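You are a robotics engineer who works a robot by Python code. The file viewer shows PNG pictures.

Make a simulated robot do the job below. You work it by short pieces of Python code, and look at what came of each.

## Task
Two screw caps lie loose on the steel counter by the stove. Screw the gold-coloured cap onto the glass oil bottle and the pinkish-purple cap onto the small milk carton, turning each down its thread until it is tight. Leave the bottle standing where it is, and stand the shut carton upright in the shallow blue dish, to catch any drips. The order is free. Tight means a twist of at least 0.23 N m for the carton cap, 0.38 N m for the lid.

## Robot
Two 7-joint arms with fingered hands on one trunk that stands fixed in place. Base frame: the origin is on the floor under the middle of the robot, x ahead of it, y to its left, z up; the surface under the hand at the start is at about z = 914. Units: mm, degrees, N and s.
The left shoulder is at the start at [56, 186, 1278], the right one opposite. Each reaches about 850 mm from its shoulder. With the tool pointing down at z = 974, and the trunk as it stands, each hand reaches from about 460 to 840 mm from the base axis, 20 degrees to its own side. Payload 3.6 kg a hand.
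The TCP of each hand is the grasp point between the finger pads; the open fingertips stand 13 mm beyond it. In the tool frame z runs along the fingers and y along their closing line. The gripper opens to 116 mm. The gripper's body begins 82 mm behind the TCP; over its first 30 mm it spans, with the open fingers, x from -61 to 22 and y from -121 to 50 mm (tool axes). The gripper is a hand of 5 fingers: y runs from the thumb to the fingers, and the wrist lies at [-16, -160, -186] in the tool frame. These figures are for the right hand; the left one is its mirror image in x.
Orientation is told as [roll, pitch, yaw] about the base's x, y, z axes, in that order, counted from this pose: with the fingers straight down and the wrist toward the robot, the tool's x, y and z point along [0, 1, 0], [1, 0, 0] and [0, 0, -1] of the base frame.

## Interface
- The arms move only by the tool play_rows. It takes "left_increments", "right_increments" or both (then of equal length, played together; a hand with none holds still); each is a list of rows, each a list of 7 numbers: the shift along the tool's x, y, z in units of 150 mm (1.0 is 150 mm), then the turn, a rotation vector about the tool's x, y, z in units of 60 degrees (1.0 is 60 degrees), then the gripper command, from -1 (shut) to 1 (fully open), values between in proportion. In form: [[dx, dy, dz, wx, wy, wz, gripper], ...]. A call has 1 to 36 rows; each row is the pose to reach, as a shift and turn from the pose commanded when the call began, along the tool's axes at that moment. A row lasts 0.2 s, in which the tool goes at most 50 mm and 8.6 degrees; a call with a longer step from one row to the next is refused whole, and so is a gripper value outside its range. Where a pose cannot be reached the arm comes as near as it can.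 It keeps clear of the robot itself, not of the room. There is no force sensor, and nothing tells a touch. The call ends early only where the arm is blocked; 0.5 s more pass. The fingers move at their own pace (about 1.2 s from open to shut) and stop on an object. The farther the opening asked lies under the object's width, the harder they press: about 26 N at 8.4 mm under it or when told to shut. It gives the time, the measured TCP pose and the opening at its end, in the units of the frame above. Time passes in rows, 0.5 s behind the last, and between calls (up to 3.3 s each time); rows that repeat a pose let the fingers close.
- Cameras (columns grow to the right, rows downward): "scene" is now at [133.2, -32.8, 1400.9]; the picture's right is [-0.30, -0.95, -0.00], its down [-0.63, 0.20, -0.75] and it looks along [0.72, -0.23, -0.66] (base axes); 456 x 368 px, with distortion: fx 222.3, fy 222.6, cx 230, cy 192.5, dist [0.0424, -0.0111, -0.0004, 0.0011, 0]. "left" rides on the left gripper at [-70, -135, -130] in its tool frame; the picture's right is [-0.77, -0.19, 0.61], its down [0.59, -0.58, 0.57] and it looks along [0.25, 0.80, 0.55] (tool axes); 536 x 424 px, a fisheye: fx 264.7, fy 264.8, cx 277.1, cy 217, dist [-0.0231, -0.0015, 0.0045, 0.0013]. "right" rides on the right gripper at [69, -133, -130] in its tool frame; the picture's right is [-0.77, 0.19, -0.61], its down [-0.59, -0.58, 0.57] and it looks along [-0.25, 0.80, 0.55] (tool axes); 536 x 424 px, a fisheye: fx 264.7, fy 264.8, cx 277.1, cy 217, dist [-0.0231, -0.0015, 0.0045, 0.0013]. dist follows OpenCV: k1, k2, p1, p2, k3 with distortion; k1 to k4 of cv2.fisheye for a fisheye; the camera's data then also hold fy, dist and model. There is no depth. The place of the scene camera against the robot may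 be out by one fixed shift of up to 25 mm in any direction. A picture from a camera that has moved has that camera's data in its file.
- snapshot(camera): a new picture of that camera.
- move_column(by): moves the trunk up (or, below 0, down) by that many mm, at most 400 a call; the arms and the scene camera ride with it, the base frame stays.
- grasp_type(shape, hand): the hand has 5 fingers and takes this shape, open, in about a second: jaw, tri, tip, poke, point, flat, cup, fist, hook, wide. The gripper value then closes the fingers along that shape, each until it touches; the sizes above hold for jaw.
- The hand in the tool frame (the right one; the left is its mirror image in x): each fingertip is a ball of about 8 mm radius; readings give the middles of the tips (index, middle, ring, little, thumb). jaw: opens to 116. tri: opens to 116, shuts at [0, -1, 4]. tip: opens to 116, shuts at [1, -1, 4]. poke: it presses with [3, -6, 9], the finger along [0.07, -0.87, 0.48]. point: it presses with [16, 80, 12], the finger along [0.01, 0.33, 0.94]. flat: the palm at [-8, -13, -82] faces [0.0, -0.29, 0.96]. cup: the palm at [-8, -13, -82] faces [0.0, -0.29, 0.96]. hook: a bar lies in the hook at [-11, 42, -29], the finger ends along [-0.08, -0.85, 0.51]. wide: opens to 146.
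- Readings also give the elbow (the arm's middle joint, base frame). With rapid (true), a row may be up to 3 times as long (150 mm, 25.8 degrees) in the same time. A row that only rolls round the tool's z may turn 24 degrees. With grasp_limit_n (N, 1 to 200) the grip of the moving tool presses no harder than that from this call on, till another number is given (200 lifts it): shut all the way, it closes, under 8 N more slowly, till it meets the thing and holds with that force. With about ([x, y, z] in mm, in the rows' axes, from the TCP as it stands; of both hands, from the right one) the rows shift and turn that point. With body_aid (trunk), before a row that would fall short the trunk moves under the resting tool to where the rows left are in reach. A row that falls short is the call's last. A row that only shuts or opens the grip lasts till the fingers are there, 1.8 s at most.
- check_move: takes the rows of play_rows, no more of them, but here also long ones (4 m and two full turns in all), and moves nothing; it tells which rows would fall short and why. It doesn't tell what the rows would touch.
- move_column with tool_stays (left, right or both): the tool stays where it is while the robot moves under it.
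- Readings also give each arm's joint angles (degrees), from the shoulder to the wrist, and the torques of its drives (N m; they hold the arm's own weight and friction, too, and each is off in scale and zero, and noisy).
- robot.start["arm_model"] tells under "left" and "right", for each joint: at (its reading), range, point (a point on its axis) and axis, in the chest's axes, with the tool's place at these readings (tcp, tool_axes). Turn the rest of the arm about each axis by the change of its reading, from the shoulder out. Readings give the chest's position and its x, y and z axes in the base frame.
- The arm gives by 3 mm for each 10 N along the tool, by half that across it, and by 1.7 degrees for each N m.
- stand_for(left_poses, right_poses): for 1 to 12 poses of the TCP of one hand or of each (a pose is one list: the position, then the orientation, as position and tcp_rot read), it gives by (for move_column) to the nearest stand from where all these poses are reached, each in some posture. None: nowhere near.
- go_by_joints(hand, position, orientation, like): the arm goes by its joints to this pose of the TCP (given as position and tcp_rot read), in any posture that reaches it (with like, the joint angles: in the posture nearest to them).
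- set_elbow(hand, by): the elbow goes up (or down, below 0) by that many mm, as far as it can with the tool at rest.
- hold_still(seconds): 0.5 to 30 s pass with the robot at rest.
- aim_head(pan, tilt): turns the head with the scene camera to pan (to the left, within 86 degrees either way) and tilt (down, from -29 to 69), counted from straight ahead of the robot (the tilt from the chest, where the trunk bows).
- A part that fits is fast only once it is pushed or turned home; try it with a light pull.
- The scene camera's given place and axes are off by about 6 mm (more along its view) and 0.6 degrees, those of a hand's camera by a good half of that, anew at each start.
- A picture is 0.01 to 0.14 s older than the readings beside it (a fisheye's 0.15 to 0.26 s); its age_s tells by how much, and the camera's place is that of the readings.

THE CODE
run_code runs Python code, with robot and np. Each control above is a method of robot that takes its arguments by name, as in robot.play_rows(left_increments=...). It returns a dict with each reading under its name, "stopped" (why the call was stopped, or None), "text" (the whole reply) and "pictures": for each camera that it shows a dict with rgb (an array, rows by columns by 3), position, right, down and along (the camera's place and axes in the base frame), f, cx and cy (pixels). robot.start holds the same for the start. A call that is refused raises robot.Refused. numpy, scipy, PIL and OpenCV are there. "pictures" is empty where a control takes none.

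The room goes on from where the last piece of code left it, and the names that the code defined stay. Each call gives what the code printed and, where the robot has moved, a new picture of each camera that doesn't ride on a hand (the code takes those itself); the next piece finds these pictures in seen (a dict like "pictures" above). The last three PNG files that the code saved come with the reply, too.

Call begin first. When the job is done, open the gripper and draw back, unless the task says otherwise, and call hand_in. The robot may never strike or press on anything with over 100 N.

Request:
begin()

```text
The code runs in /workdir/runs/start0.
clock: 0.0
left_position: [512.0, 96.9, 1340.8]
left_tcp_rot: [0.0, 0.1, 0.1]
left_width: 116.0
left_shape: jaw
left_fingertips: [[-7.9, 66.3, 4.7], [10.6, 65.4, 4.7], [27.8, 65.7, 0.3], [43.7, 66.0, -20.2], [0.1, -66.8, 3.6]]
left_joint angles: [99.4, 60.2, -43.9, 109.7, 71.9, -103.0, 65.0]
left_joint torques: [14.47, 1.38, 4.68, -1.78, -1.34, 0.66, 0.15]
left_elbow: [295.2, 356.1, 1382.9]
right_position: [447.6, -295.3, 1292.5]
right_tcp_rot: [0.0, 0.1, 0.1]
right_width: 115.9
right_shape: jaw
right_fingertips: [[8.8, 65.6, 4.6], [-9.8, 66.3, 4.9], [-28.1, 66.1, 0.7], [-44.2, 65.5, -20.0], [-0.4, -66.7, 3.6]]
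right_joint angles: [45.4, 92.9, 2.9, 121.7, 85.2, -88.6, 43.6]
right_joint torques: [7.71, 6.31, 8.22, -3.91, -1.03, 0.94, 0.19]
right_elbow: [128.9, -492.4, 1316.9]
trunk travel left (down, up): [-450.0, 312.0]
chest position: [14.5, -0.4, 1256.1]
chest axes: [[0.9987, 0.0, -0.051], [0.0, 1.0, 0.0002], [0.051, -0.0002, 0.9987]]
head pan, tilt: [-17.7, 41.2]
at 0 s; pictures: scene
```

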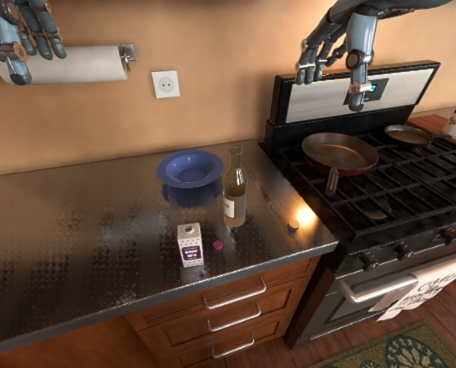

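```python
from PIL import Image
import cv2, json
print(robot.start.keys())
p=robot.start['pictures']['scene']
print({k:v for k,v in p.items() if k!='rgb'})
print(robot.start['arm_model'])
def save(rgb,name,s=2,box=None):
    im=Image.fromarray(rgb.astype(np.uint8))
    if box: im=im.crop(box)
    im=im.resize((int(im.width*s),int(im.height*s)),Image.BICUBIC); im.save(name)
save(p['rgb'],'s.png',5,(140,130,340,290))
l=robot.snapshot(camera='left'); r=robot.snapshot(camera='right')
print(l.keys()); print(l['text'])
save(l['pictures']['left']['rgb'],'l.png');save(r['pictures']['right']['rgb'],'r.png')
print({k:v for k,v in l['pictures']['left'].items() if k!='rgb'})
```

```text
dict_keys(['stopped', 'text', 'clock', 'left_position', 'left_tcp_rot', 'left_width', 'left_shape', 'left_fingertips', 'left_joint angles', 'left_joint torques', 'left_elbow', 'right_position', 'right_tcp_rot', 'right_width', 'right_shape', 'right_fingertips', 'right_joint angles', 'right_joint torques', 'right_elbow', 'trunk travel left (down, up)', 'chest position', 'chest axes', 'head pan, tilt', 'pictures', 'arm_model'])
{'position': array([ 133.2,  -32.8, 1400.9]), 'right': array([-3.039e-01, -9.527e-01, -1.000e-04]), 'down': array([-0.6276,  0.2003, -0.7523]), 'along': array([ 0.7167, -0.2286, -0.6588]), 'f': 222.3, 'cx': 230.0, 'cy': 192.5, 'fy': 222.6, 'dist': array([ 0.0424, -0.0111, -0.0004,  0.0011,  0.    ]), 'model': 'radial', 'age_s': 0.047}
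{'left': {'at': [99.4, 60.22, -43.91, 109.68, 71.93, -102.97, 65.02], 'range': [[-66.0, 170.0], [-23.0, 147.0], [-147.0, 147.0], [2.0, 144.0], [-164.0, 164.0], [-115.0, 115.0], [-172.0, 172.0]], 'point': [[19.7, 124.8, 0.0], [39.5, 185.9, 22.4], [107.0, 243.6, 51.9], [274.6, 357.4, 138.5], [305.8, 285.9, 195.6], [322.6, 113.0, 286.0], [365.3, 113.0, 251.3]], 'axis': [[0.0001, -0.9554, -0.2954], [-0.1636, -0.2914, 0.9425], [-0.7211, -0.6167, -0.3158], [0.5985, -0.3247, -0.7324], [-0.0859, 0.8829, -0.4616], [-0.5717, -0.4231, -0.703], [-0.7759, 0.0001, 0.6309]], 'slides': [False, False, False, False, False, False, False], 'tcp': [491.9, 96.7, 108.0], 'tool_axes': [[-0.0004, 1.0, -0.0007], [0.9987, 0.0004, 0.0503], [0.0503, -0.0007, -0.9987]]}, 'right': {'at': [45.38, 92.95, 2.9, 121.65, 85.18, -88.55, 43.63], 'range': [[-66.0, 170.0], [-23.0, 147.0], [-147.0, 147.0], [2.0, 144.0], [-164.0, 164.0], [-115.0, 115.0], [-172.0, 172.0]], 'point': [[19.6, -124.4, 0.1], [34.0, -190.6, 5.8], [50.3, -282.1, 17.2], [108.0, -489.4, 64.6], [166.4, -446.8, 128.9], [259.5, -311.7, 235.7], [302.1, -311.6, 201.0]], 'axis': [[-0.0001, -0.9553, 0.2957], [-0.7022, -0.2105, -0.6802], [0.1751, -0.977, 0.1216], [-0.7247, -0.0443, 0.6876], [0.4754, 0.6902, 0.5456], [0.4361, -0.7235, 0.5352], [0.7759, 0.0009, -0.6309]], 'slides': [False, False, False, False, False, False, False], 'tcp': [428.7, -295.3, 57.7], 'tool_axes': [[-0.0011, 1.0, 0.0001], [0.9987, 0.0011, 0.0503], [0.0503, 0.0002, -0.9987]]}}
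dict_keys(['stopped', 'text', 'taken', 'pictures'])
taken
{'position': array([ 376.7,   26. , 1470.9]), 'right': array([-0.1866, -0.7694, -0.611 ]), 'down': array([-0.5782,  0.5888, -0.5647]), 'along': array([ 0.7942,  0.2478, -0.5548]), 'f': 264.7, 'cx': 277.1, 'cy': 217.0, 'fy': 264.8, 'dist': array([-0.0231, -0.0015,  0.0045,  0.0013]), 'model': 'fisheye', 'age_s': 0.223}
at 0 s; pictures: s.png, l.png, r.png
```

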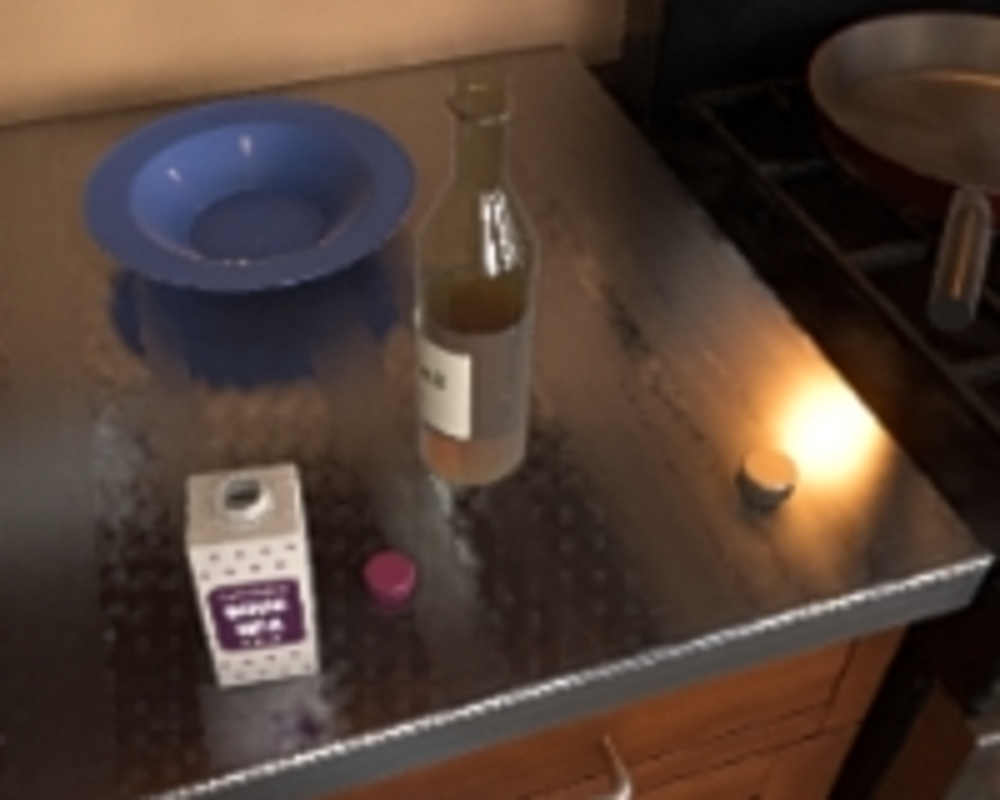

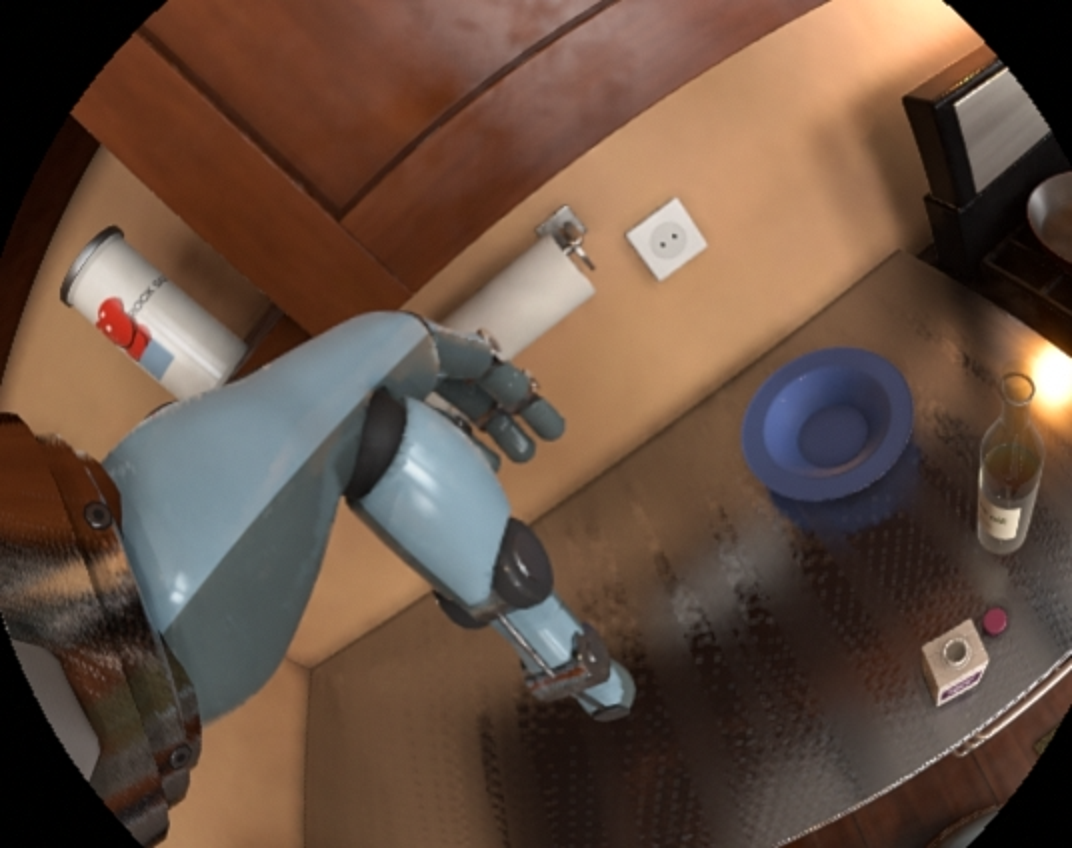

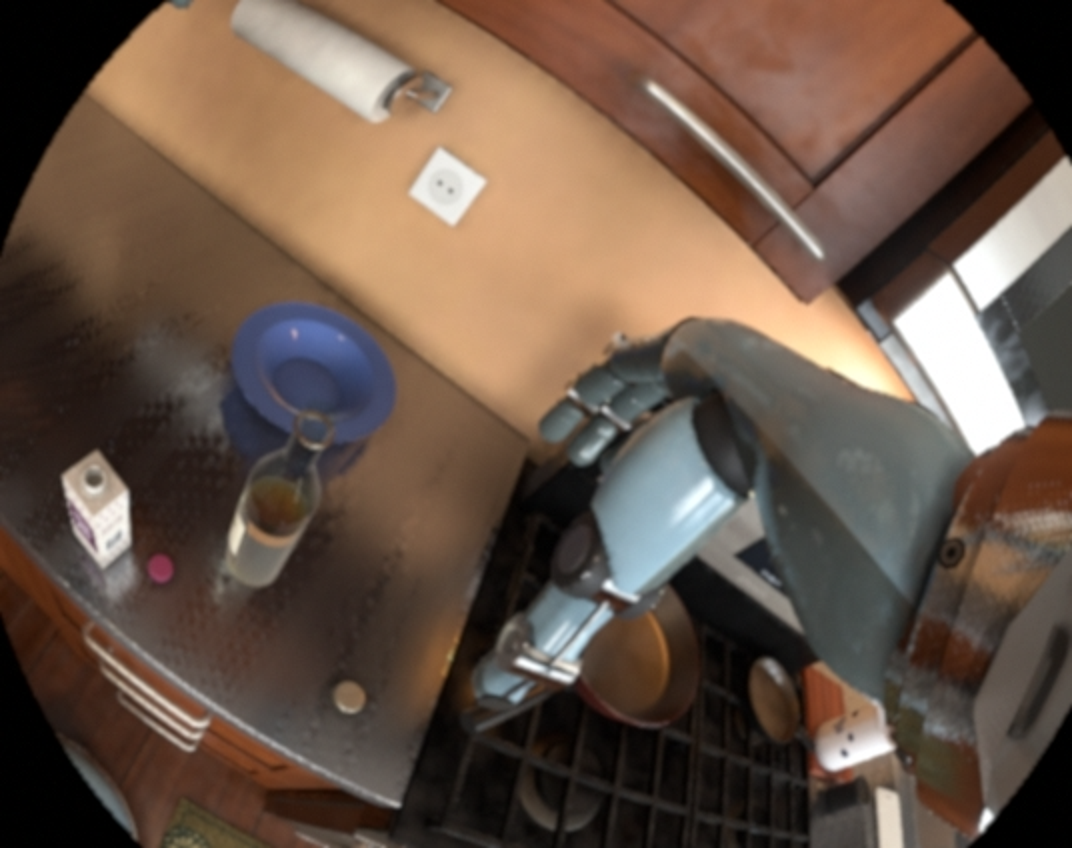

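```python
from scipy.spatial.transform import Rotation as Rot
from PIL import ImageDraw
np.set_printoptions(precision=2,suppress=True,linewidth=150)
def Kof(p): return np.array([[p['f'],0,p['cx']],[0,p.get('fy',p['f']),p['cy']],[0,0,1.]])
def Rc(p): return np.array([p['right'],p['down'],p['along']],float).T
def ray(p,uv):
    pts=np.array(uv,float).reshape(1,1,2)
    if p['model']=='fisheye': n=cv2.fisheye.undistortPoints(pts,Kof(p),np.array(p['dist'],float))
    else: n=cv2.undistortPoints(pts,Kof(p),np.array(p['dist'],float))
    d=Rc(p)@np.array([n[0,0,0],n[0,0,1],1.]); return np.array(p['position'],float),d/np.linalg.norm(d)
def proj(p,X):
    X=np.array(X,float).reshape(-1,3); c=(X-p['position'])@Rc(p)
    if p['model']=='fisheye':
        r=np.hypot(c[:,0],c[:,1]); th=np.arctan2(r,c[:,2]); k=p['dist']
        td=th*(1+k[0]*th**2+k[1]*th**4+k[2]*th**6+k[3]*th**8)
        uv=np.stack([p['f']*td*c[:,0]/r+p['cx'],p['fy']*td*c[:,1]/r+p['cy']],1)
    else:
        uv=cv2.projectPoints(c,np.zeros(3),np.zeros(3),Kof(p),np.array(p['dist'],float))[0].reshape(-1,2)
    return uv if len(uv)>1 else uv[0]
def onz(p,uv,z):
    o,d=ray(p,uv); return o+d*(z-o[2])/d[2]
def tri(obs):
    A=np.zeros((3,3));b=np.zeros(3);rs=[ray(p,uv) for p,uv in obs]
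    for o,d in rs:
        M=np.eye(3)-np.outer(d,d);A+=M;b+=M@o
    X=np.linalg.solve(A,b)
    return X,[round(float(np.linalg.norm(np.cross(X-o,d))),1) for o,d in rs]
S0=p;L0=l['pictures']['left'];R0=r['pictures']['right']
def sc(x,y): return (140+x/5-.5,130+y/5-.5)
def h(x,y): return (x/2-.5,y/2-.5)
pts={'pink':(sc(390,572),h(995,620),h(161,568)),'spout':(sc(243,492),h(956,651),h(94,475)),'mouth':(sc(481,92),h(1018,387),h(314,428)),'dishbottom':(sc(258,228),h(832,435),h(303,386))}
for k,(a,b,c) in pts.items():
    print(k,tri([(S0,a),(L0,b),(R0,c)]),tri([(L0,b),(R0,c)]))
print(tri([(S0,sc(768,468)),(R0,h(349,695))]), onz(R0,h(349,695),930))
print(onz(S0,sc(990,560),914),onz(S0,sc(170,797),914),onz(S0,sc(562,45),914),onz(R0,h(400,805),914),onz(R0,h(528,440),914))
```

```text
pink (array([ 474.71, -108.32,  916.34]), [1.4, 0.7, 1.4]) (array([ 475.01, -108.65,  912.59]), [0.1, 0.1])
spout (array([ 457.33,  -41.27, 1026.61]), [0.1, 1.6, 1.5]) (array([ 457.35,  -41.26, 1026.31]), [1.5, 1.5])
mouth (array([ 544.14, -178.53, 1148.17]), [2.3, 1.4, 1.9]) (array([ 545.16, -179.69, 1144.85]), [0.6, 0.6])
dishbottom (array([785.74, -94.04, 920.58]), [1.9, 4.7, 6.3]) (array([789.45, -93.59, 914.87]), [5.3, 5.3])
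(array([ 475.64, -327.78,  922.65]), [0.4, 0.4]) [ 473.56 -326.02  930.  ]
[ 390.62 -411.66  914.  ] [393.02  15.63 914.  ] [ 989.36 -411.06  914.  ] [ 396.14 -417.71  914.  ] [ 982.36 -408.72  914.  ]
at 0 s; pictures: none, as the robot has not moved
```

```python
RB=np.array([[0,1,0],[1,0,0],[0,0,-1.]]).T
def rpy2R(r): return Rot.from_euler('xyz',r,degrees=True).as_matrix()@RB
def R2rpy(R): return Rot.from_matrix(R@RB.T).as_euler('xyz',degrees=True)
def Rz(a): return Rot.from_euler('z',a,degrees=True).as_matrix()
LAST=dict(robot.start)
def upd(r):
    for k,v in r.items():
        if k not in('pictures',): LAST[k]=v
    return r
def meas(h): return np.array(LAST[h+'_position'],float),rpy2R(LAST[h+'_tcp_rot'])
CMD={h:meas(h) for h in('left','right')}
GR={'left':1.0,'right':1.0}
def rel(h,p,R,g,base=None):
    p0,R0_=base or CMD[h]
    return [float(x) for x in (*(R0_.T@(p-p0)/150),*(np.degrees(Rot.from_matrix(R0_.T@R).as_rotvec())/60),g)]
def interp(a,b,step=30,astep=6,n=None):
    (p0,Ra),(p1,Rb)=a,b
    rv=Rot.from_matrix(Ra.T@Rb).as_rotvec()
    n=n or max(1,int(np.ceil(max(np.linalg.norm(p1-p0)/step,np.degrees(np.linalg.norm(rv))/astep))))
    return [(p0+(p1-p0)*i/n,Ra@Rot.from_rotvec(rv*i/n).as_matrix()) for i in range(1,n+1)]
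def status(h):
    p,R=meas(h);pc,Rc_=CMD[h]
    print(h,'p',p,'rpy',np.array(LAST[h+'_tcp_rot']),'err',p-pc,np.degrees(Rot.from_matrix(R@Rc_.T).as_rotvec()),'w',LAST[h+'_width'],'elb',np.array(LAST[h+'_elbow']),'q',np.round(LAST[h+'_joint angles']))
def play(h,poses,g=None,quiet=False,**kw):
    if g is not None: GR[h]=g
    for i in range(0,len(poses),36):
        ch=poses[i:i+36]
        r=upd(robot.play_rows(**{h+'_increments':[rel(h,p,R,GR[h]) for p,R in ch]},**kw))
        CMD[h]=ch[-1]
        if r['stopped']:
            print('STOPPED',r['stopped']); status(h); print(r['text']); CMD[h]=meas(h); raise RuntimeError('stopped')
    if not quiet: status(h)
    return r
def toR(R): 
    R=np.array(R,float); return rpy2R(R) if R.ndim==1 else R
def move(h,p=None,R=None,g=None,step=30,astep=6,quiet=False,**kw):
    p=CMD[h][0] if p is None else np.array(p,float); R=CMD[h][1] if R is None else toR(R)
    return play(h,interp(CMD[h],(p,R),step,astep),g,quiet,**kw)
def chk(h,poses):
    r=robot.check_move(**{h+'_increments':[rel(h,np.array(p,float),toR(R),GR[h]) for p,R in poses]})
    return r['text']
def snap(c): return robot.snapshot(camera=c)['pictures'][c]
def Rside(h,az,tilt=0):
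    # tool z at azimuth az, tilted down by tilt; index finger up
    z=np.array([np.cos(np.radians(az))*np.cos(np.radians(tilt)),np.sin(np.radians(az))*np.cos(np.radians(tilt)),-np.sin(np.radians(tilt))])
    y=np.array([-np.sin(np.radians(az)),np.cos(np.radians(az)),0])*(1 if h=='left' else -1)
    return np.array([np.cross(y,z),y,z]).T
print(R2rpy(Rside('left',-70,0)),Rside('left',-70,0))
for yaw in(-90,-60,-30,0,30,60,90,120,150):
    print(yaw,robot.stand_for(right_poses=[[457,-41,1030,0,0,yaw]])['text'],'|',robot.stand_for(right_poses=[[545,-179,1150,0,0,yaw]])['text'])
print(robot.stand_for(left_poses=[[788,-94,1000,0,0,-20]])['text'])
print(robot.stand_for(left_poses=[[788,-94,1000,0,-20,-20]])['text'])
print(robot.stand_for(right_poses=[[788,-94,1000,0,0,0]])['text'])
print(robot.stand_for(left_poses=[[457,-41,985,*R2rpy(Rside('left',-90,10))]])['text'])
print(robot.stand_for(left_poses=[[545,-179,1010,*R2rpy(Rside('left',-70,10))]])['text'])
```

```text
[-90.   0.  20.] [[ 0.    0.94  0.34]
 [ 0.    0.34 -0.94]
 [-1.    0.   -0.  ]]
-90 by: 0.0 | by: 0.0
-60 by: 0.0 | by: 0.0
-30 by: 0.0 | by: 0.0
0 by: 0.0 | by: 0.0
30 by: 0.0 | by: 0.0
60 by: 0.0 | by: 0.0
90 by: 0.0 | by: 0.0
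120 by: -100.0 | by: None
150 by: -200.0 | by: None
by: None
by: -300.0
by: -200.0
by: 0.0
by: 0.0
at 0 s; pictures: scene
```

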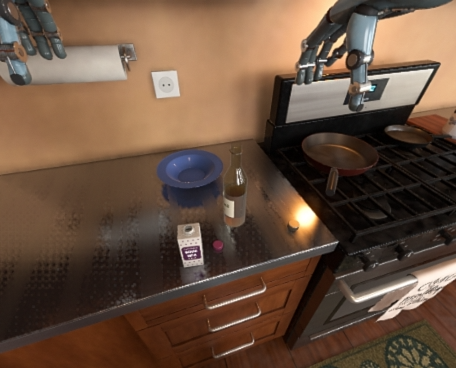

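```python
PICS={'S0':S0,'L0':L0,'R0':R0}
POSE={'L0':meas('left'),'R0':meas('right')}
def take(c,name,s=2,box=None,show=True):
    p=snap(c);PICS[name]=p
    if c!='scene': POSE[name]=meas(c)
    if show: save(p['rgb'],name+'.png',s,box)
    return p
print(chk('left',[([490,130,1100],[0,0,-40])]));print(chk('right',[([480,-360,1100],[0,0,25])]))
move('left',[490,130,1100],[0,0,-40]); move('right',[480,-360,1100],[0,0,25])
robot.hold_still(seconds=0.5)
take('left','L1');take('right','R1')
```

```text
every row is in reach
left fingertips at the last pose, as now bent (base frame): [[535.0, 80.0, 1094.0], [548.0, 95.0, 1094.0], [559.0, 108.0, 1099.0], [569.0, 121.0, 1119.0], [439.0, 173.0, 1095.0]]
every row is in reach
right fingertips at the last pose, as now bent (base frame): [[535.0, -324.0, 1096.0], [543.0, -341.0, 1096.0], [551.0, -358.0, 1101.0], [558.0, -372.0, 1121.0], [418.0, -388.0, 1097.0]]
left p [ 491.1  130.  1099.4] rpy [ -0.3  -0.3 -39.9] err [ 1.1  0.  -0.6] [-0.42 -0.04  0.1 ] w 116.0 elb [ 198.   469.2 1252.8] q [ 52.  78. -40. 124.  76. -51.  22.]
right p [ 478.7 -359.3 1099.6] rpy [ 0.1  0.  24.8] err [-1.3  0.7 -0.4] [ 0.09  0.04 -0.2 ] w 115.9 elb [  89.4 -483.9 1148.7] q [  9.  68.  19. 110.  83. -72.  -8.]
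at 5 s; pictures: scene, L1.png, R1.png
```

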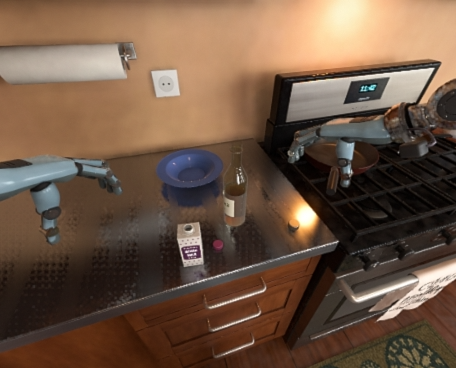

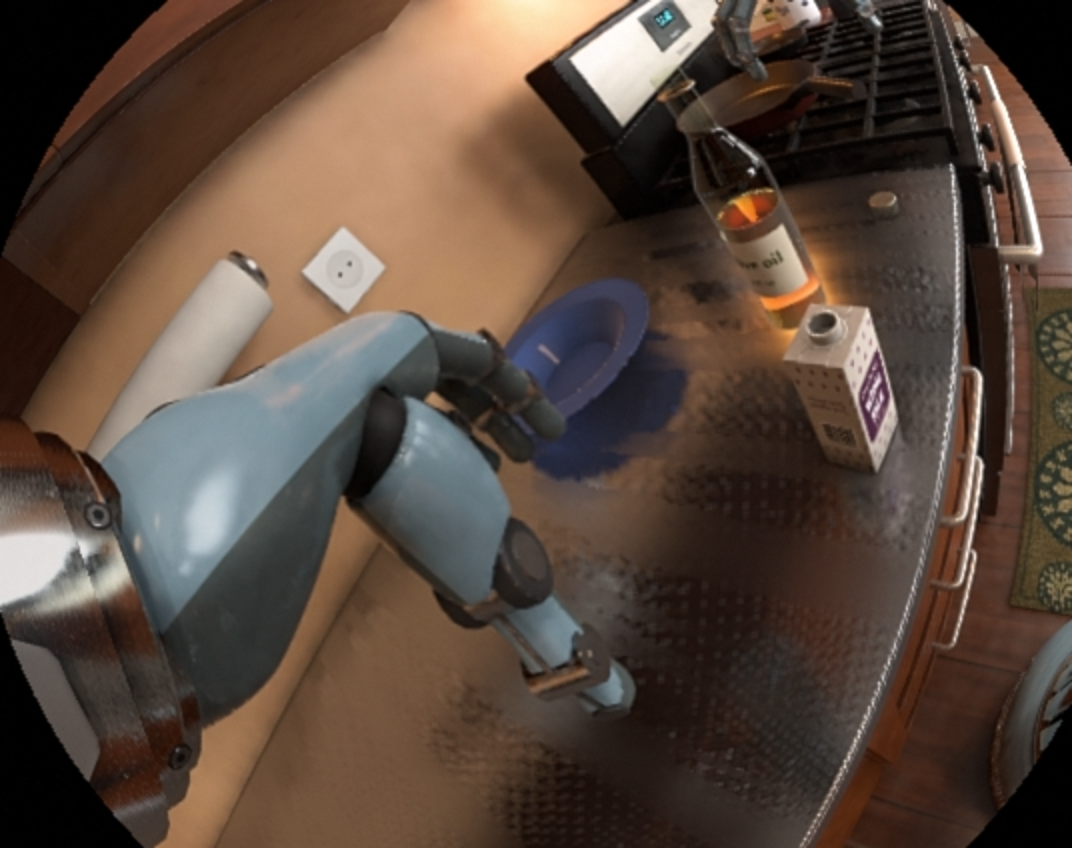

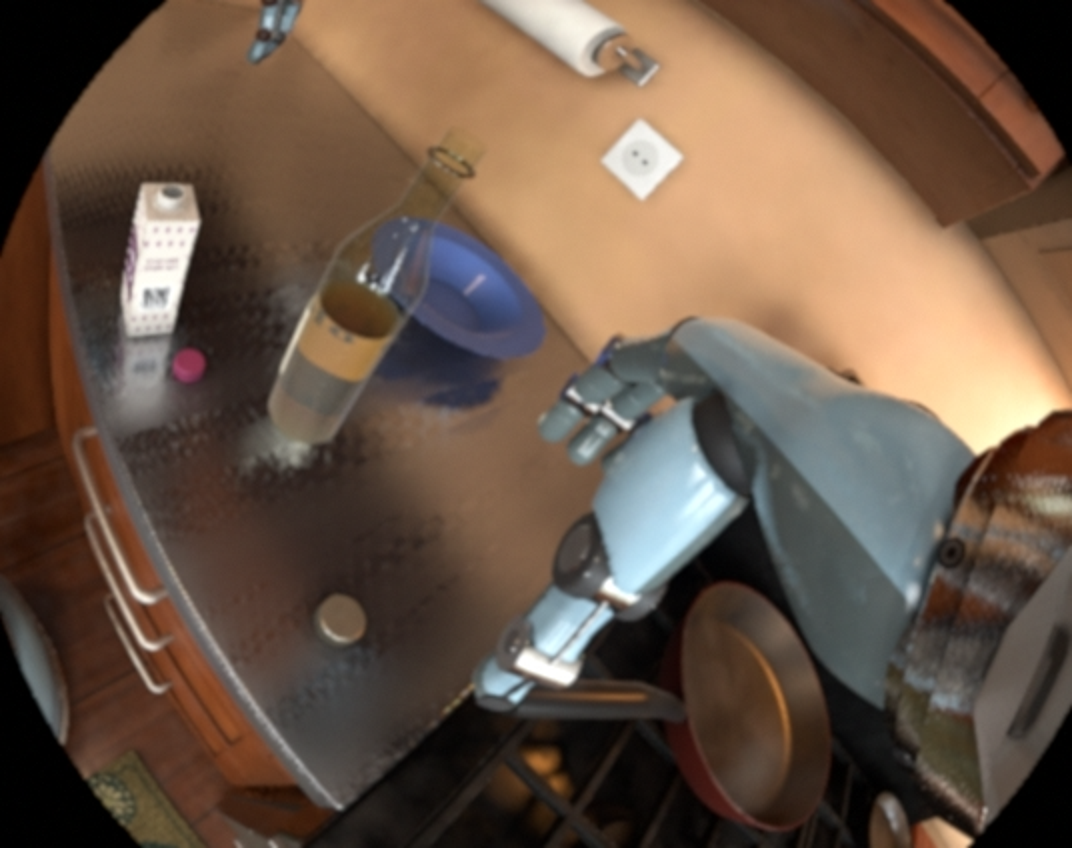

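```python
def crop(p,c,half=30,s=8,marks=None,curves=None,gain=1.0):
    x0,y0=int(round(c[0]))-half,int(round(c[1]))-half
    rgb=p['rgb']
    if gain!=1: rgb=(255*(rgb/255.)**(1/gain))
    im=Image.fromarray(rgb.astype(np.uint8)).crop((x0,y0,x0+2*half,y0+2*half)).resize((2*half*s,2*half*s),Image.BICUBIC)
    d=ImageDraw.Draw(im)
    T=lambda u:((u[0]-x0+.5)*s,(u[1]-y0+.5)*s)
    for x in range((x0//10+1)*10,x0+2*half,10):
        X=T((x,0))[0]; d.line([X,0,X,8],fill=(0,255,0)); d.text((X-8,9),str(x),fill=(0,255,0))
    for y in range((y0//10+1)*10,y0+2*half,10):
        Y=T((0,y))[1]; d.line([0,Y,8,Y],fill=(0,255,0)); d.text((10,Y-5),str(y),fill=(0,255,0))
    for m in (marks or []):
        X,Y=T(proj(p,m)); d.line([X-4,Y,X+4,Y],fill=(0,255,255)); d.line([X,Y-4,X,Y+4],fill=(0,255,255))
    for cv in (curves or []):
        for u in proj(p,cv):
            X,Y=T(u); d.ellipse([X-1,Y-1,X+1,Y+1],fill=(0,255,255))
    return im
def sheet(ims,name,cols=3):
    w=max(i.width for i in ims);hh=max(i.height for i in ims);rows=(len(ims)+cols-1)//cols
    S=Image.new('RGB',(w*min(cols,len(ims)),hh*rows))
    for k,i in enumerate(ims): S.paste(i,((k%cols)*w,(k//cols)*hh))
    S.save(name)
def circ(c,r,n=24,R=np.eye(3)): 
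    a=np.linspace(0,2*np.pi,n,endpoint=False); return np.array(c,float)+(R@np.array([r*np.cos(a),r*np.sin(a),0*a])).T
P=PICS
def cr(n,X,**k): return crop(P[n],proj(P[n],X),**k)
sheet([cr(n,[545,-179,1155]) for n in('L1','R1','L0','R0','S0')]+[cr('R1',[475,-327,925])],'a.png')
sheet([cr(n,[457,-41,990],half=48,s=5) for n in('L1','R1','L0','R0','S0')]+[cr('L1',[475,-327,925])],'b.png')
```

```text
at 5 s; pictures: a.png, b.png
```

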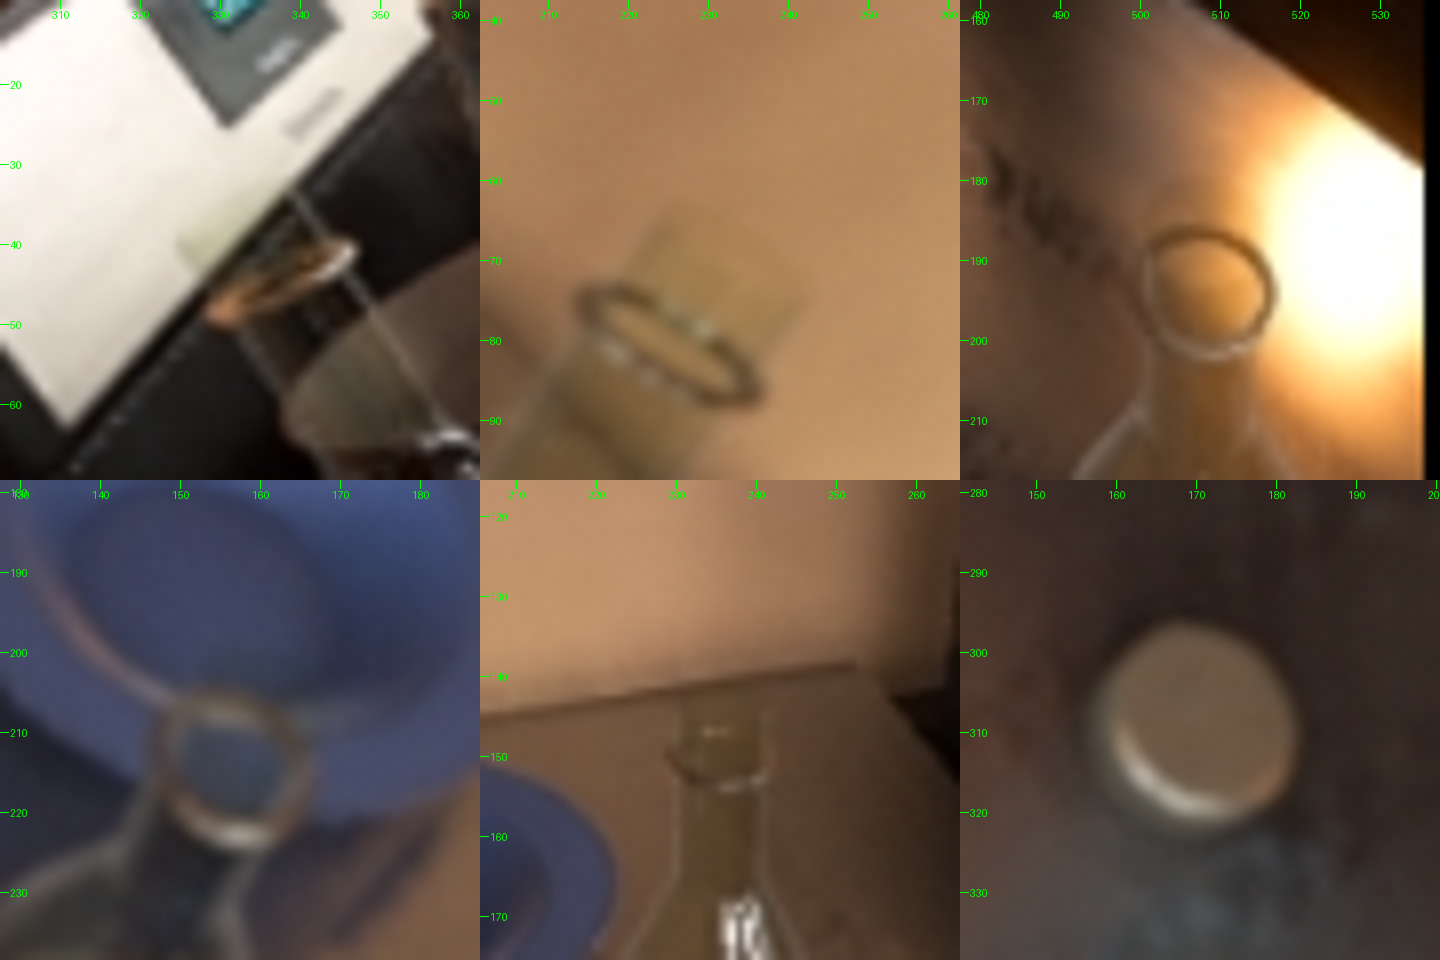

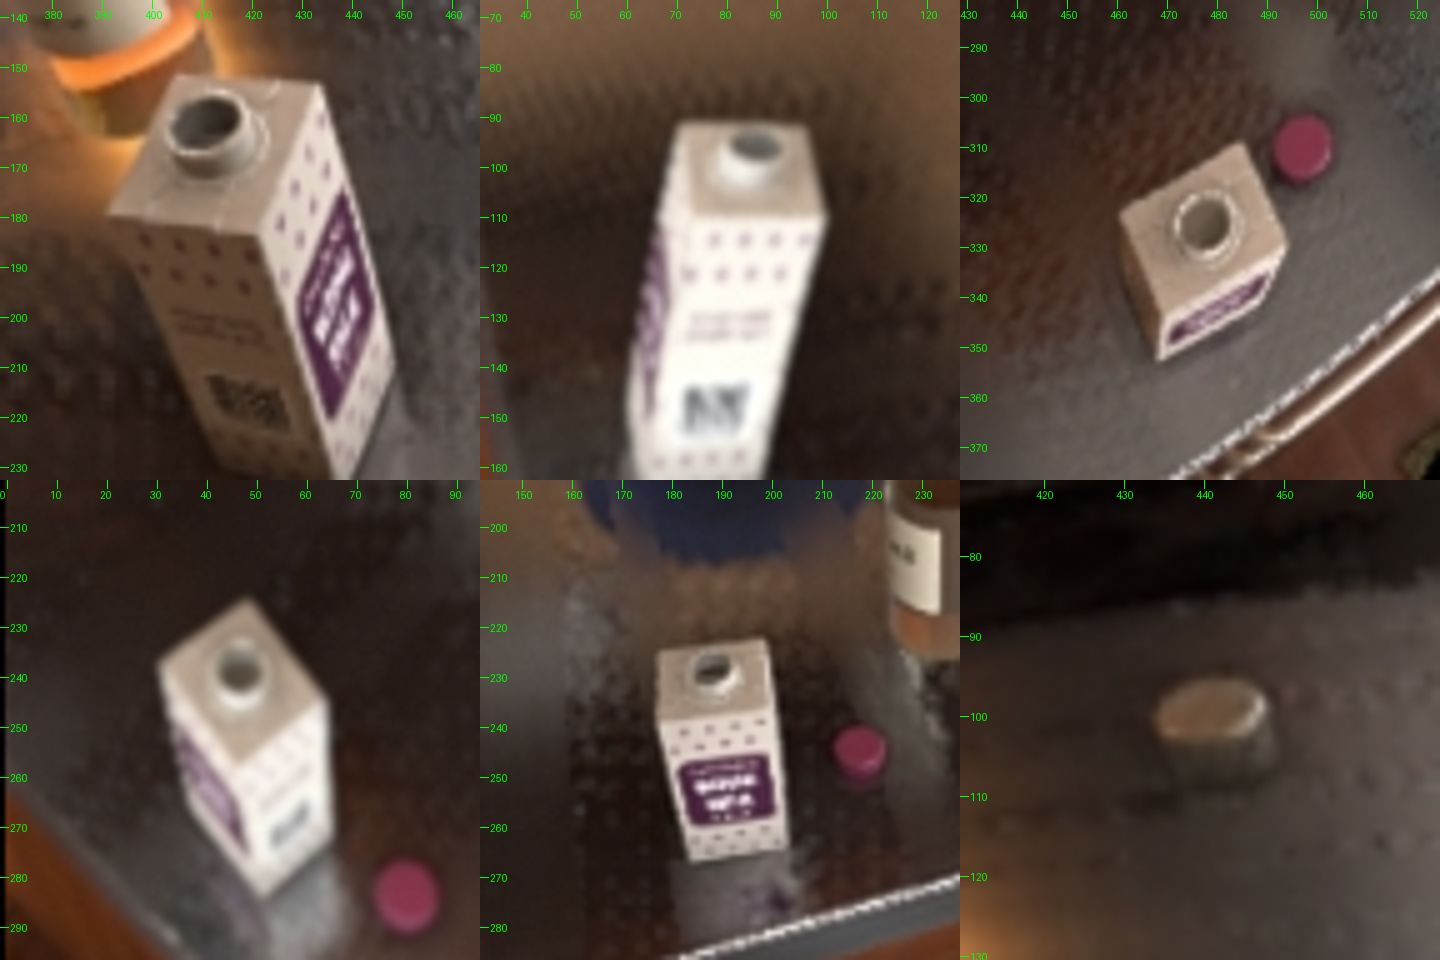

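```python
OBS={'cFR':{'L1':(405,151.5),'R1':(100,109.5),'L0':(485,309),'R0':(64,245),'S0':(198.5,222.5)},
'cNR':{'L1':(434,153),'R1':(71.5,109.5),'L0':(494,329.5),'R0':(47,257.5),'S0':(199.5,236)},
'cNL':{'L1':(421,183.5),'R1':(70.5,91),'L0':(469.5,343.5),'R0':(30,237.5),'S0':(177,238.5)},
'cFL':{'L1':(390.5,179),'R1':(96,91.5),'L0':(460.5,323.5),'R0':(48,224),'S0':(177,224.5)},
'spout':{'L1':(410.5,160.5),'R1':(86,96),'L0':(477.4,325.2),'R0':(46.4,238),'S0':(188,228.3)},
'ring':{'L1':(337.6,44.7),'R1':(225.2,80.6),'L0':(508.6,194),'R0':(156.5,214.3),'S0':(235.2,150.3)},
'gold':{'L1':(440.8,99.2),'R1':(170.5,308.8),'R0':(174,347),'S0':(293.1,223.1)},
'pink':{'R1':(94.2,181.3),'L0':(497,310.3),'R0':(76,283.3),'S0':(217.6,243.6)}}
for k,o in OBS.items(): print(k,tri([(P[n],uv) for n,uv in o.items()]))
print(chk('left',[([470,70,1060],[0,0,-10])]));print(chk('right',[([475,-327,1010],[0,0,0])]))
move('left',[520,90,1030],[0,0,-25]); move('right',[490,-335,1010],[0,0,0])
robot.hold_still(seconds=0.5)
take('left','L2');take('right','R2')
```

```text
cFR (array([ 473.13,  -68.91, 1018.26]), [2.2, 2.4, 2.5, 1.9, 2.5])
cNR (array([ 433.73,  -62.55, 1018.99]), [2.9, 1.3, 2.5, 2.7, 2.0])
cNL (array([ 440.52,  -16.39, 1018.93]), [1.8, 2.3, 1.4, 1.1, 2.6])
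cFL (array([ 480.25,  -21.84, 1019.06]), [2.6, 2.7, 2.9, 0.9, 2.5])
spout (array([ 456.98,  -42.68, 1026.15]), [3.1, 2.8, 2.5, 0.6, 1.8])
ring (array([ 545.75, -179.84, 1142.42]), [2.5, 2.8, 1.1, 0.9, 3.1])
gold (array([ 472.67, -326.41,  928.75]), [1.4, 0.8, 1.3, 2.0])
pink (array([ 472.55, -106.69,  918.3 ]), [3.6, 0.4, 5.6, 2.8])
every row is in reach
left fingertips at the last pose, as now bent (base frame): [[534.0, 49.0, 1054.0], [537.0, 68.0, 1054.0], [540.0, 86.0, 1059.0], [543.0, 101.0, 1079.0], [405.0, 81.0, 1055.0]]
every row is in reach
right fingertips at the last pose, as now bent (base frame): [[540.0, -318.0, 1006.0], [540.0, -337.0, 1006.0], [540.0, -355.0, 1011.0], [540.0, -371.0, 1031.0], [407.0, -327.0, 1007.0]]
left p [ 519.8   89.3 1031.1] rpy [ -0.2   0.1 -25.2] err [-0.2 -0.7  1.1] [-0.14  0.18 -0.2 ] w 116.0 elb [ 242.9  424.3 1181.5] q [ 51.  62. -47. 124.  44. -63.  48.]
right p [ 489.7 -335.5 1009.2] rpy [ 0.3 -0.1 -0.2] err [-0.3 -0.5 -0.8] [ 0.3 -0.1 -0.2] w 115.9 elb [  81.5 -458.  1089.5] q [  6.  58.   6. 123.  44. -71.  28.]
at 8 s; pictures: scene, L2.png, R2.png
```

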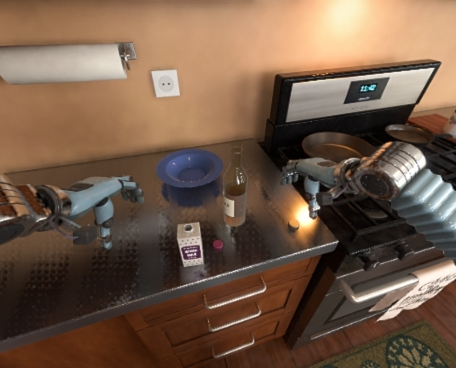

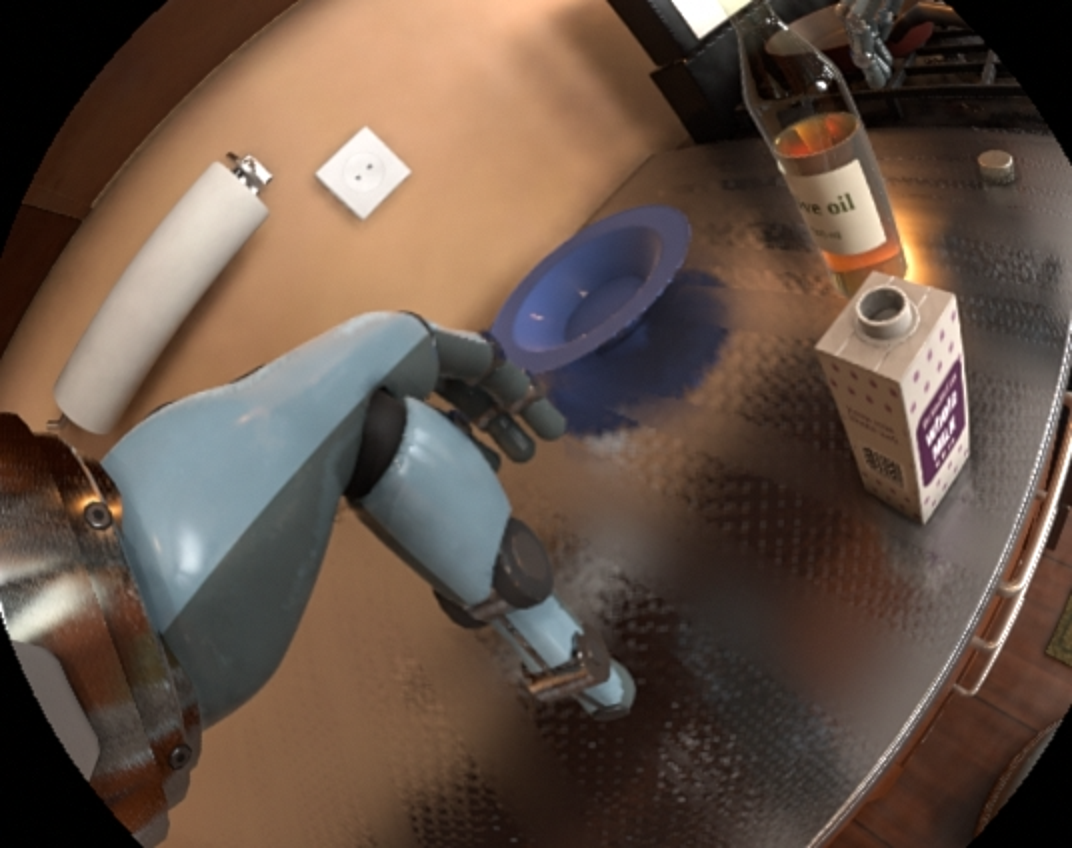

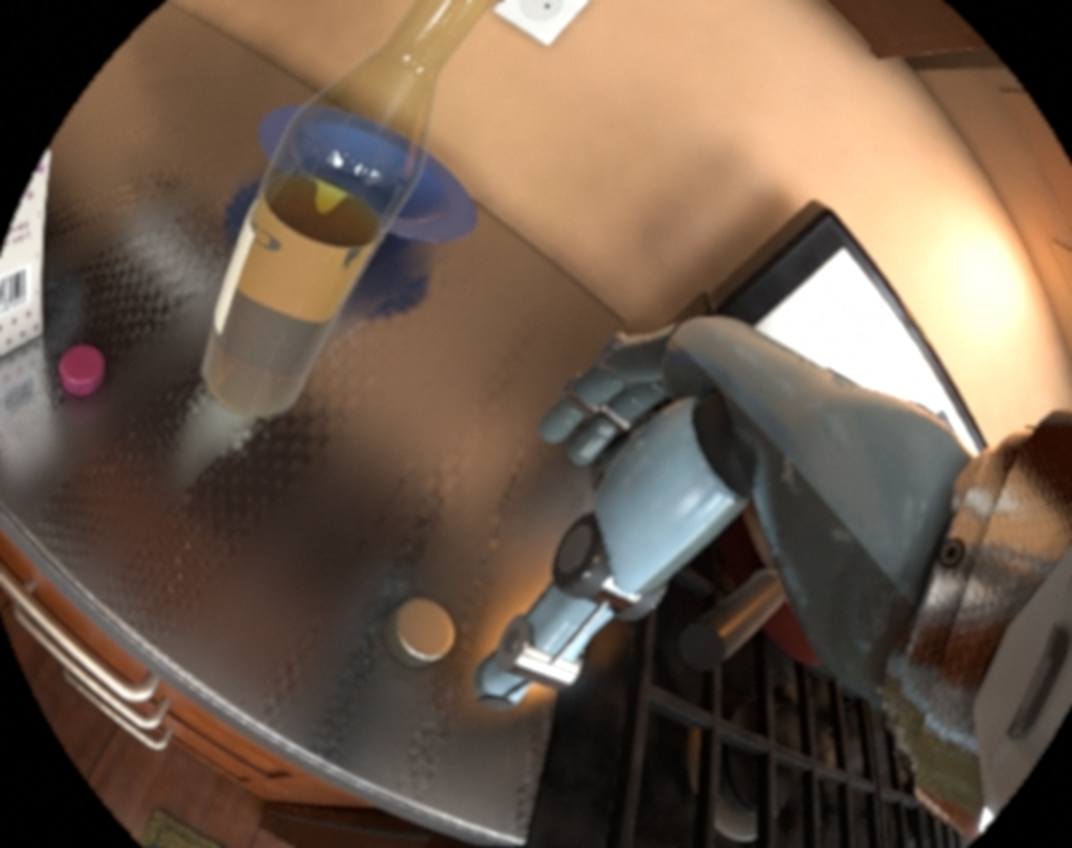

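```python
def grip(h,g,**kw):
    GR[h]=g
    r=upd(robot.play_rows(**{h+'_increments':[[0,0,0,0,0,0,g]]},**kw))
    print(h,'w',r[h+'_width'],r[h+'_fingertips'],r['stopped']); return r
r=upd(robot.grasp_type(shape='tri',hand='right'));print(r['text'])
grip('right',0);grip('right',-0.5)
take('right','R3');take('left','L3')
```

```text
clock: 8.8
left_position: [520.2, 89.2, 1031.0]
left_tcp_rot: [0.0, 0.1, -25.4]
left_width: 116.0
left_shape: jaw
left_fingertips: [[-7.9, 66.3, 4.7], [10.6, 65.4, 4.7], [27.8, 65.7, 0.3], [43.7, 66.0, -20.2], [0.1, -66.8, 3.6]]
left_joint angles: [51.1, 61.7, -46.9, 123.8, 44.4, -63.0, 47.7]
left_joint torques: [13.6, 3.03, 5.89, 2.11, -0.97, 1.07, 0.15]
left_elbow: [242.9, 424.3, 1181.5]
right_position: [489.7, -335.7, 1009.4]
right_tcp_rot: [0.2, -0.2, 0.1]
right_width: 106.9
right_shape: tri
right_fingertips: [[9.6, 66.1, 4.4], [-9.8, 66.3, 4.9], [-25.9, -26.6, -45.1], [-37.2, -29.6, -51.7], [0.9, -68.4, 4.1]]
right_joint angles: [5.5, 58.0, 6.3, 123.1, 44.1, -70.6, 27.6]
right_joint torques: [7.28, 6.95, 8.86, 4.67, -0.64, 1.15, 0.15]
right_elbow: [80.1, -458.0, 1092.7]
trunk travel left (down, up): [-450.0, 312.0]
chest position: [15.3, 0.4, 1254.0]
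chest axes: [[0.9986, 0.0, -0.0525], [0.0, 1.0, 0.0001], [0.0525, -0.0001, 0.9986]]
head pan, tilt: [-17.7, 41.2]
right w 57.9 [[9.2, 36.4, 5.0], [-10.1, 36.6, 4.2], [-26.2, -25.3, -51.5], [-36.8, -29.1, -60.1], [0.1, -36.8, 5.4]] None
right w 29.4 [[8.4, 21.8, 5.0], [-9.6, 23.0, 5.0], [-25.2, -26.7, -51.1], [-36.8, -29.1, -60.1], [0.1, -22.9, 3.7]] None
at 12 s; pictures: scene, R3.png, L3.png
```

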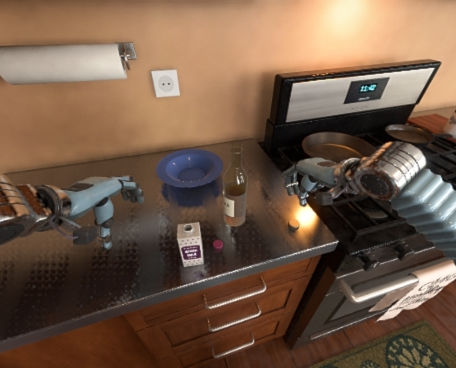

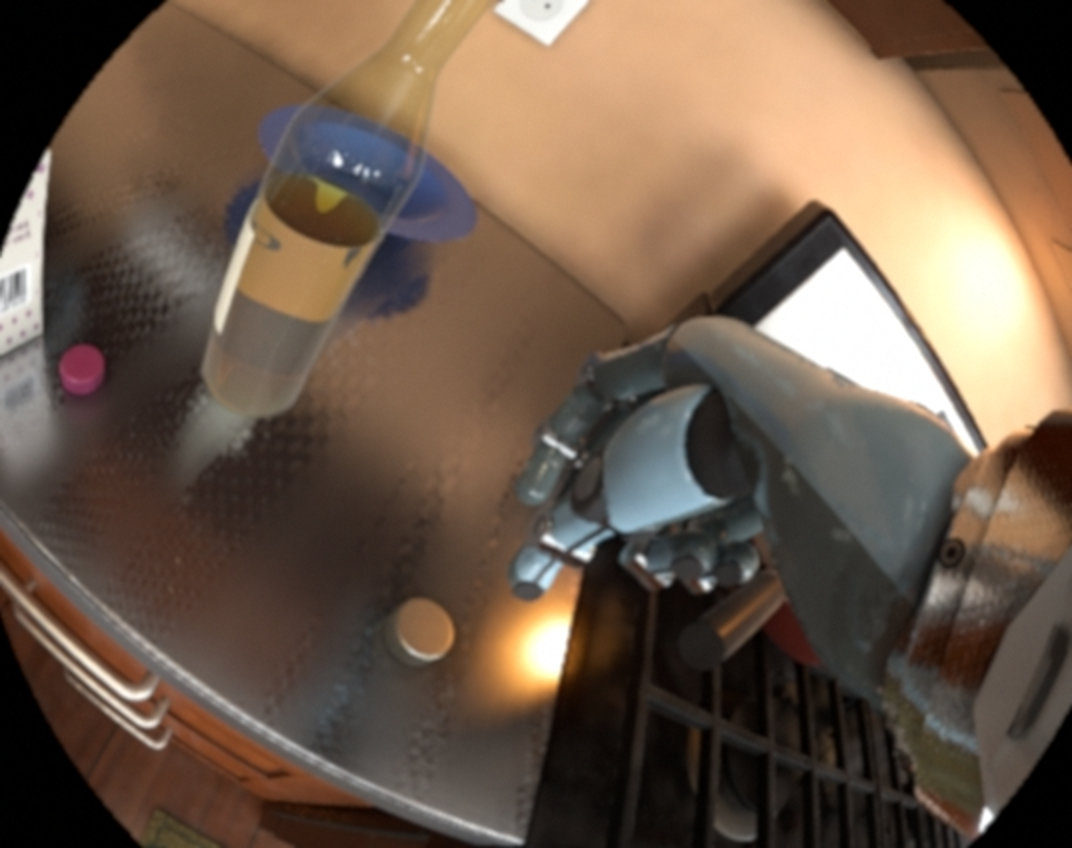

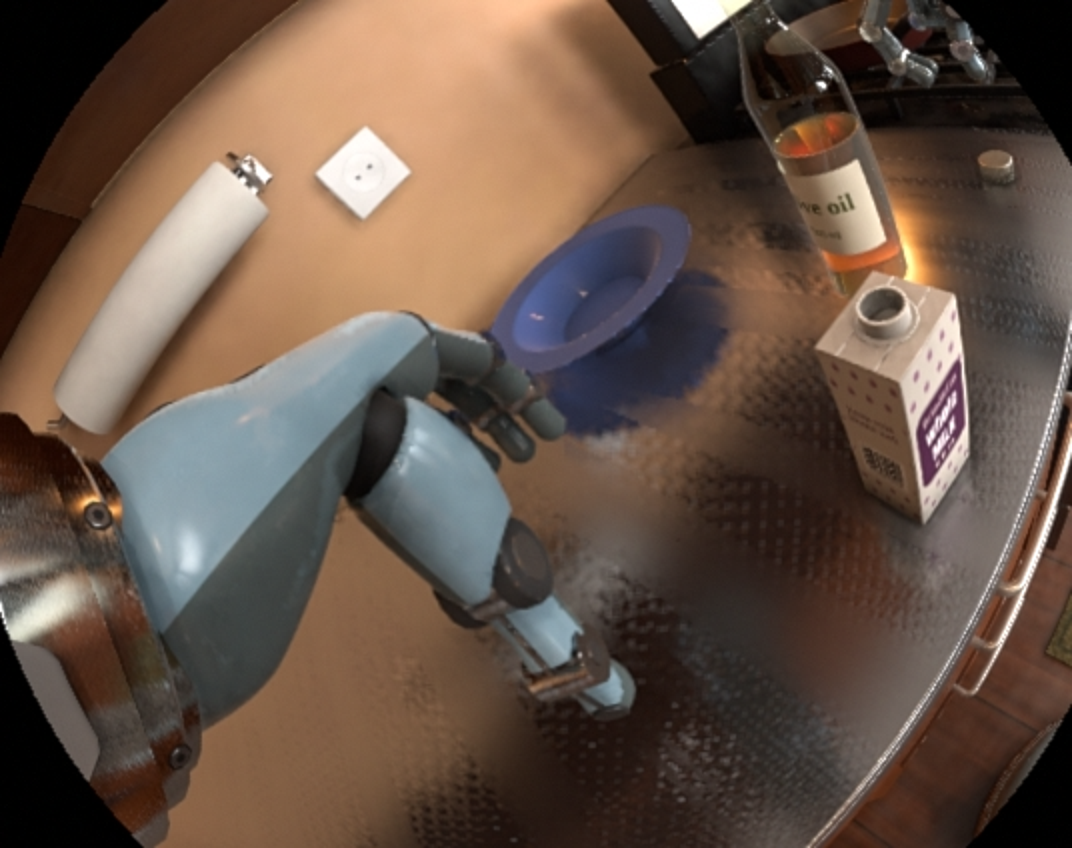

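```python
move('right',[440,-335,1200],[0,0,20]); robot.hold_still(seconds=0.5); take('right','R4',show=False)
move('right',[460,-110,1200],[0,0,20]); robot.hold_still(seconds=0.5); take('right','R5',show=True)
print(chk('left',[([470,130,1040],Rside('left',-95,20))]))
move('left',[500,130,1060]);move('left',[470,110,1040],Rside('left',-95,20)); robot.hold_still(seconds=0.5); take('left','L4')
```

```text
right p [ 438.7 -335.7 1200.8] rpy [ 0.  -0.1 20.1] err [-1.3 -0.7  0.8] [ 0.03 -0.09  0.1 ] w 29.8 elb [  95.2 -495.5 1196.5] q [ 12.  76.  30. 119.  88. -83.   9.]
right p [ 459.  -110.9 1200.5] rpy [ 0.  -0.1 19.9] err [-1.  -0.9  0.5] [ 0.03 -0.09 -0.1 ] w 29.8 elb [ 257.  -424.4 1244.9] q [ 62.  65. -23. 135.  67. -91.  53.]
every row is in reach
left fingertips at the last pose, as now bent (base frame): [[536.0, 116.0, 1046.0], [536.0, 122.0, 1028.0], [537.0, 133.0, 1013.0], [539.0, 157.0, 1005.0], [404.0, 132.0, 1038.0]]
left p [ 500.8  129.5 1060.2] rpy [ -0.1   0.  -25.4] err [ 0.8 -0.5  0.2] [-0.09  0.04 -0.4 ] w 116.0 elb [ 209.4  455.4 1212.9] q [ 48.  72. -42. 128.  52. -60.  46.]
left p [ 471.3  109.3 1039.9] rpy [-69.9  -0.2  -5. ] err [ 1.3 -0.7 -0.1] [ 0.08 -0.21  0.  ] w 116.0 elb [ 111.3  481.4 1162.1] q [ 17.  74. -38. 120.  83.  -1.  56.]
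at 21 s; pictures: scene, R5.png, L4.png
```

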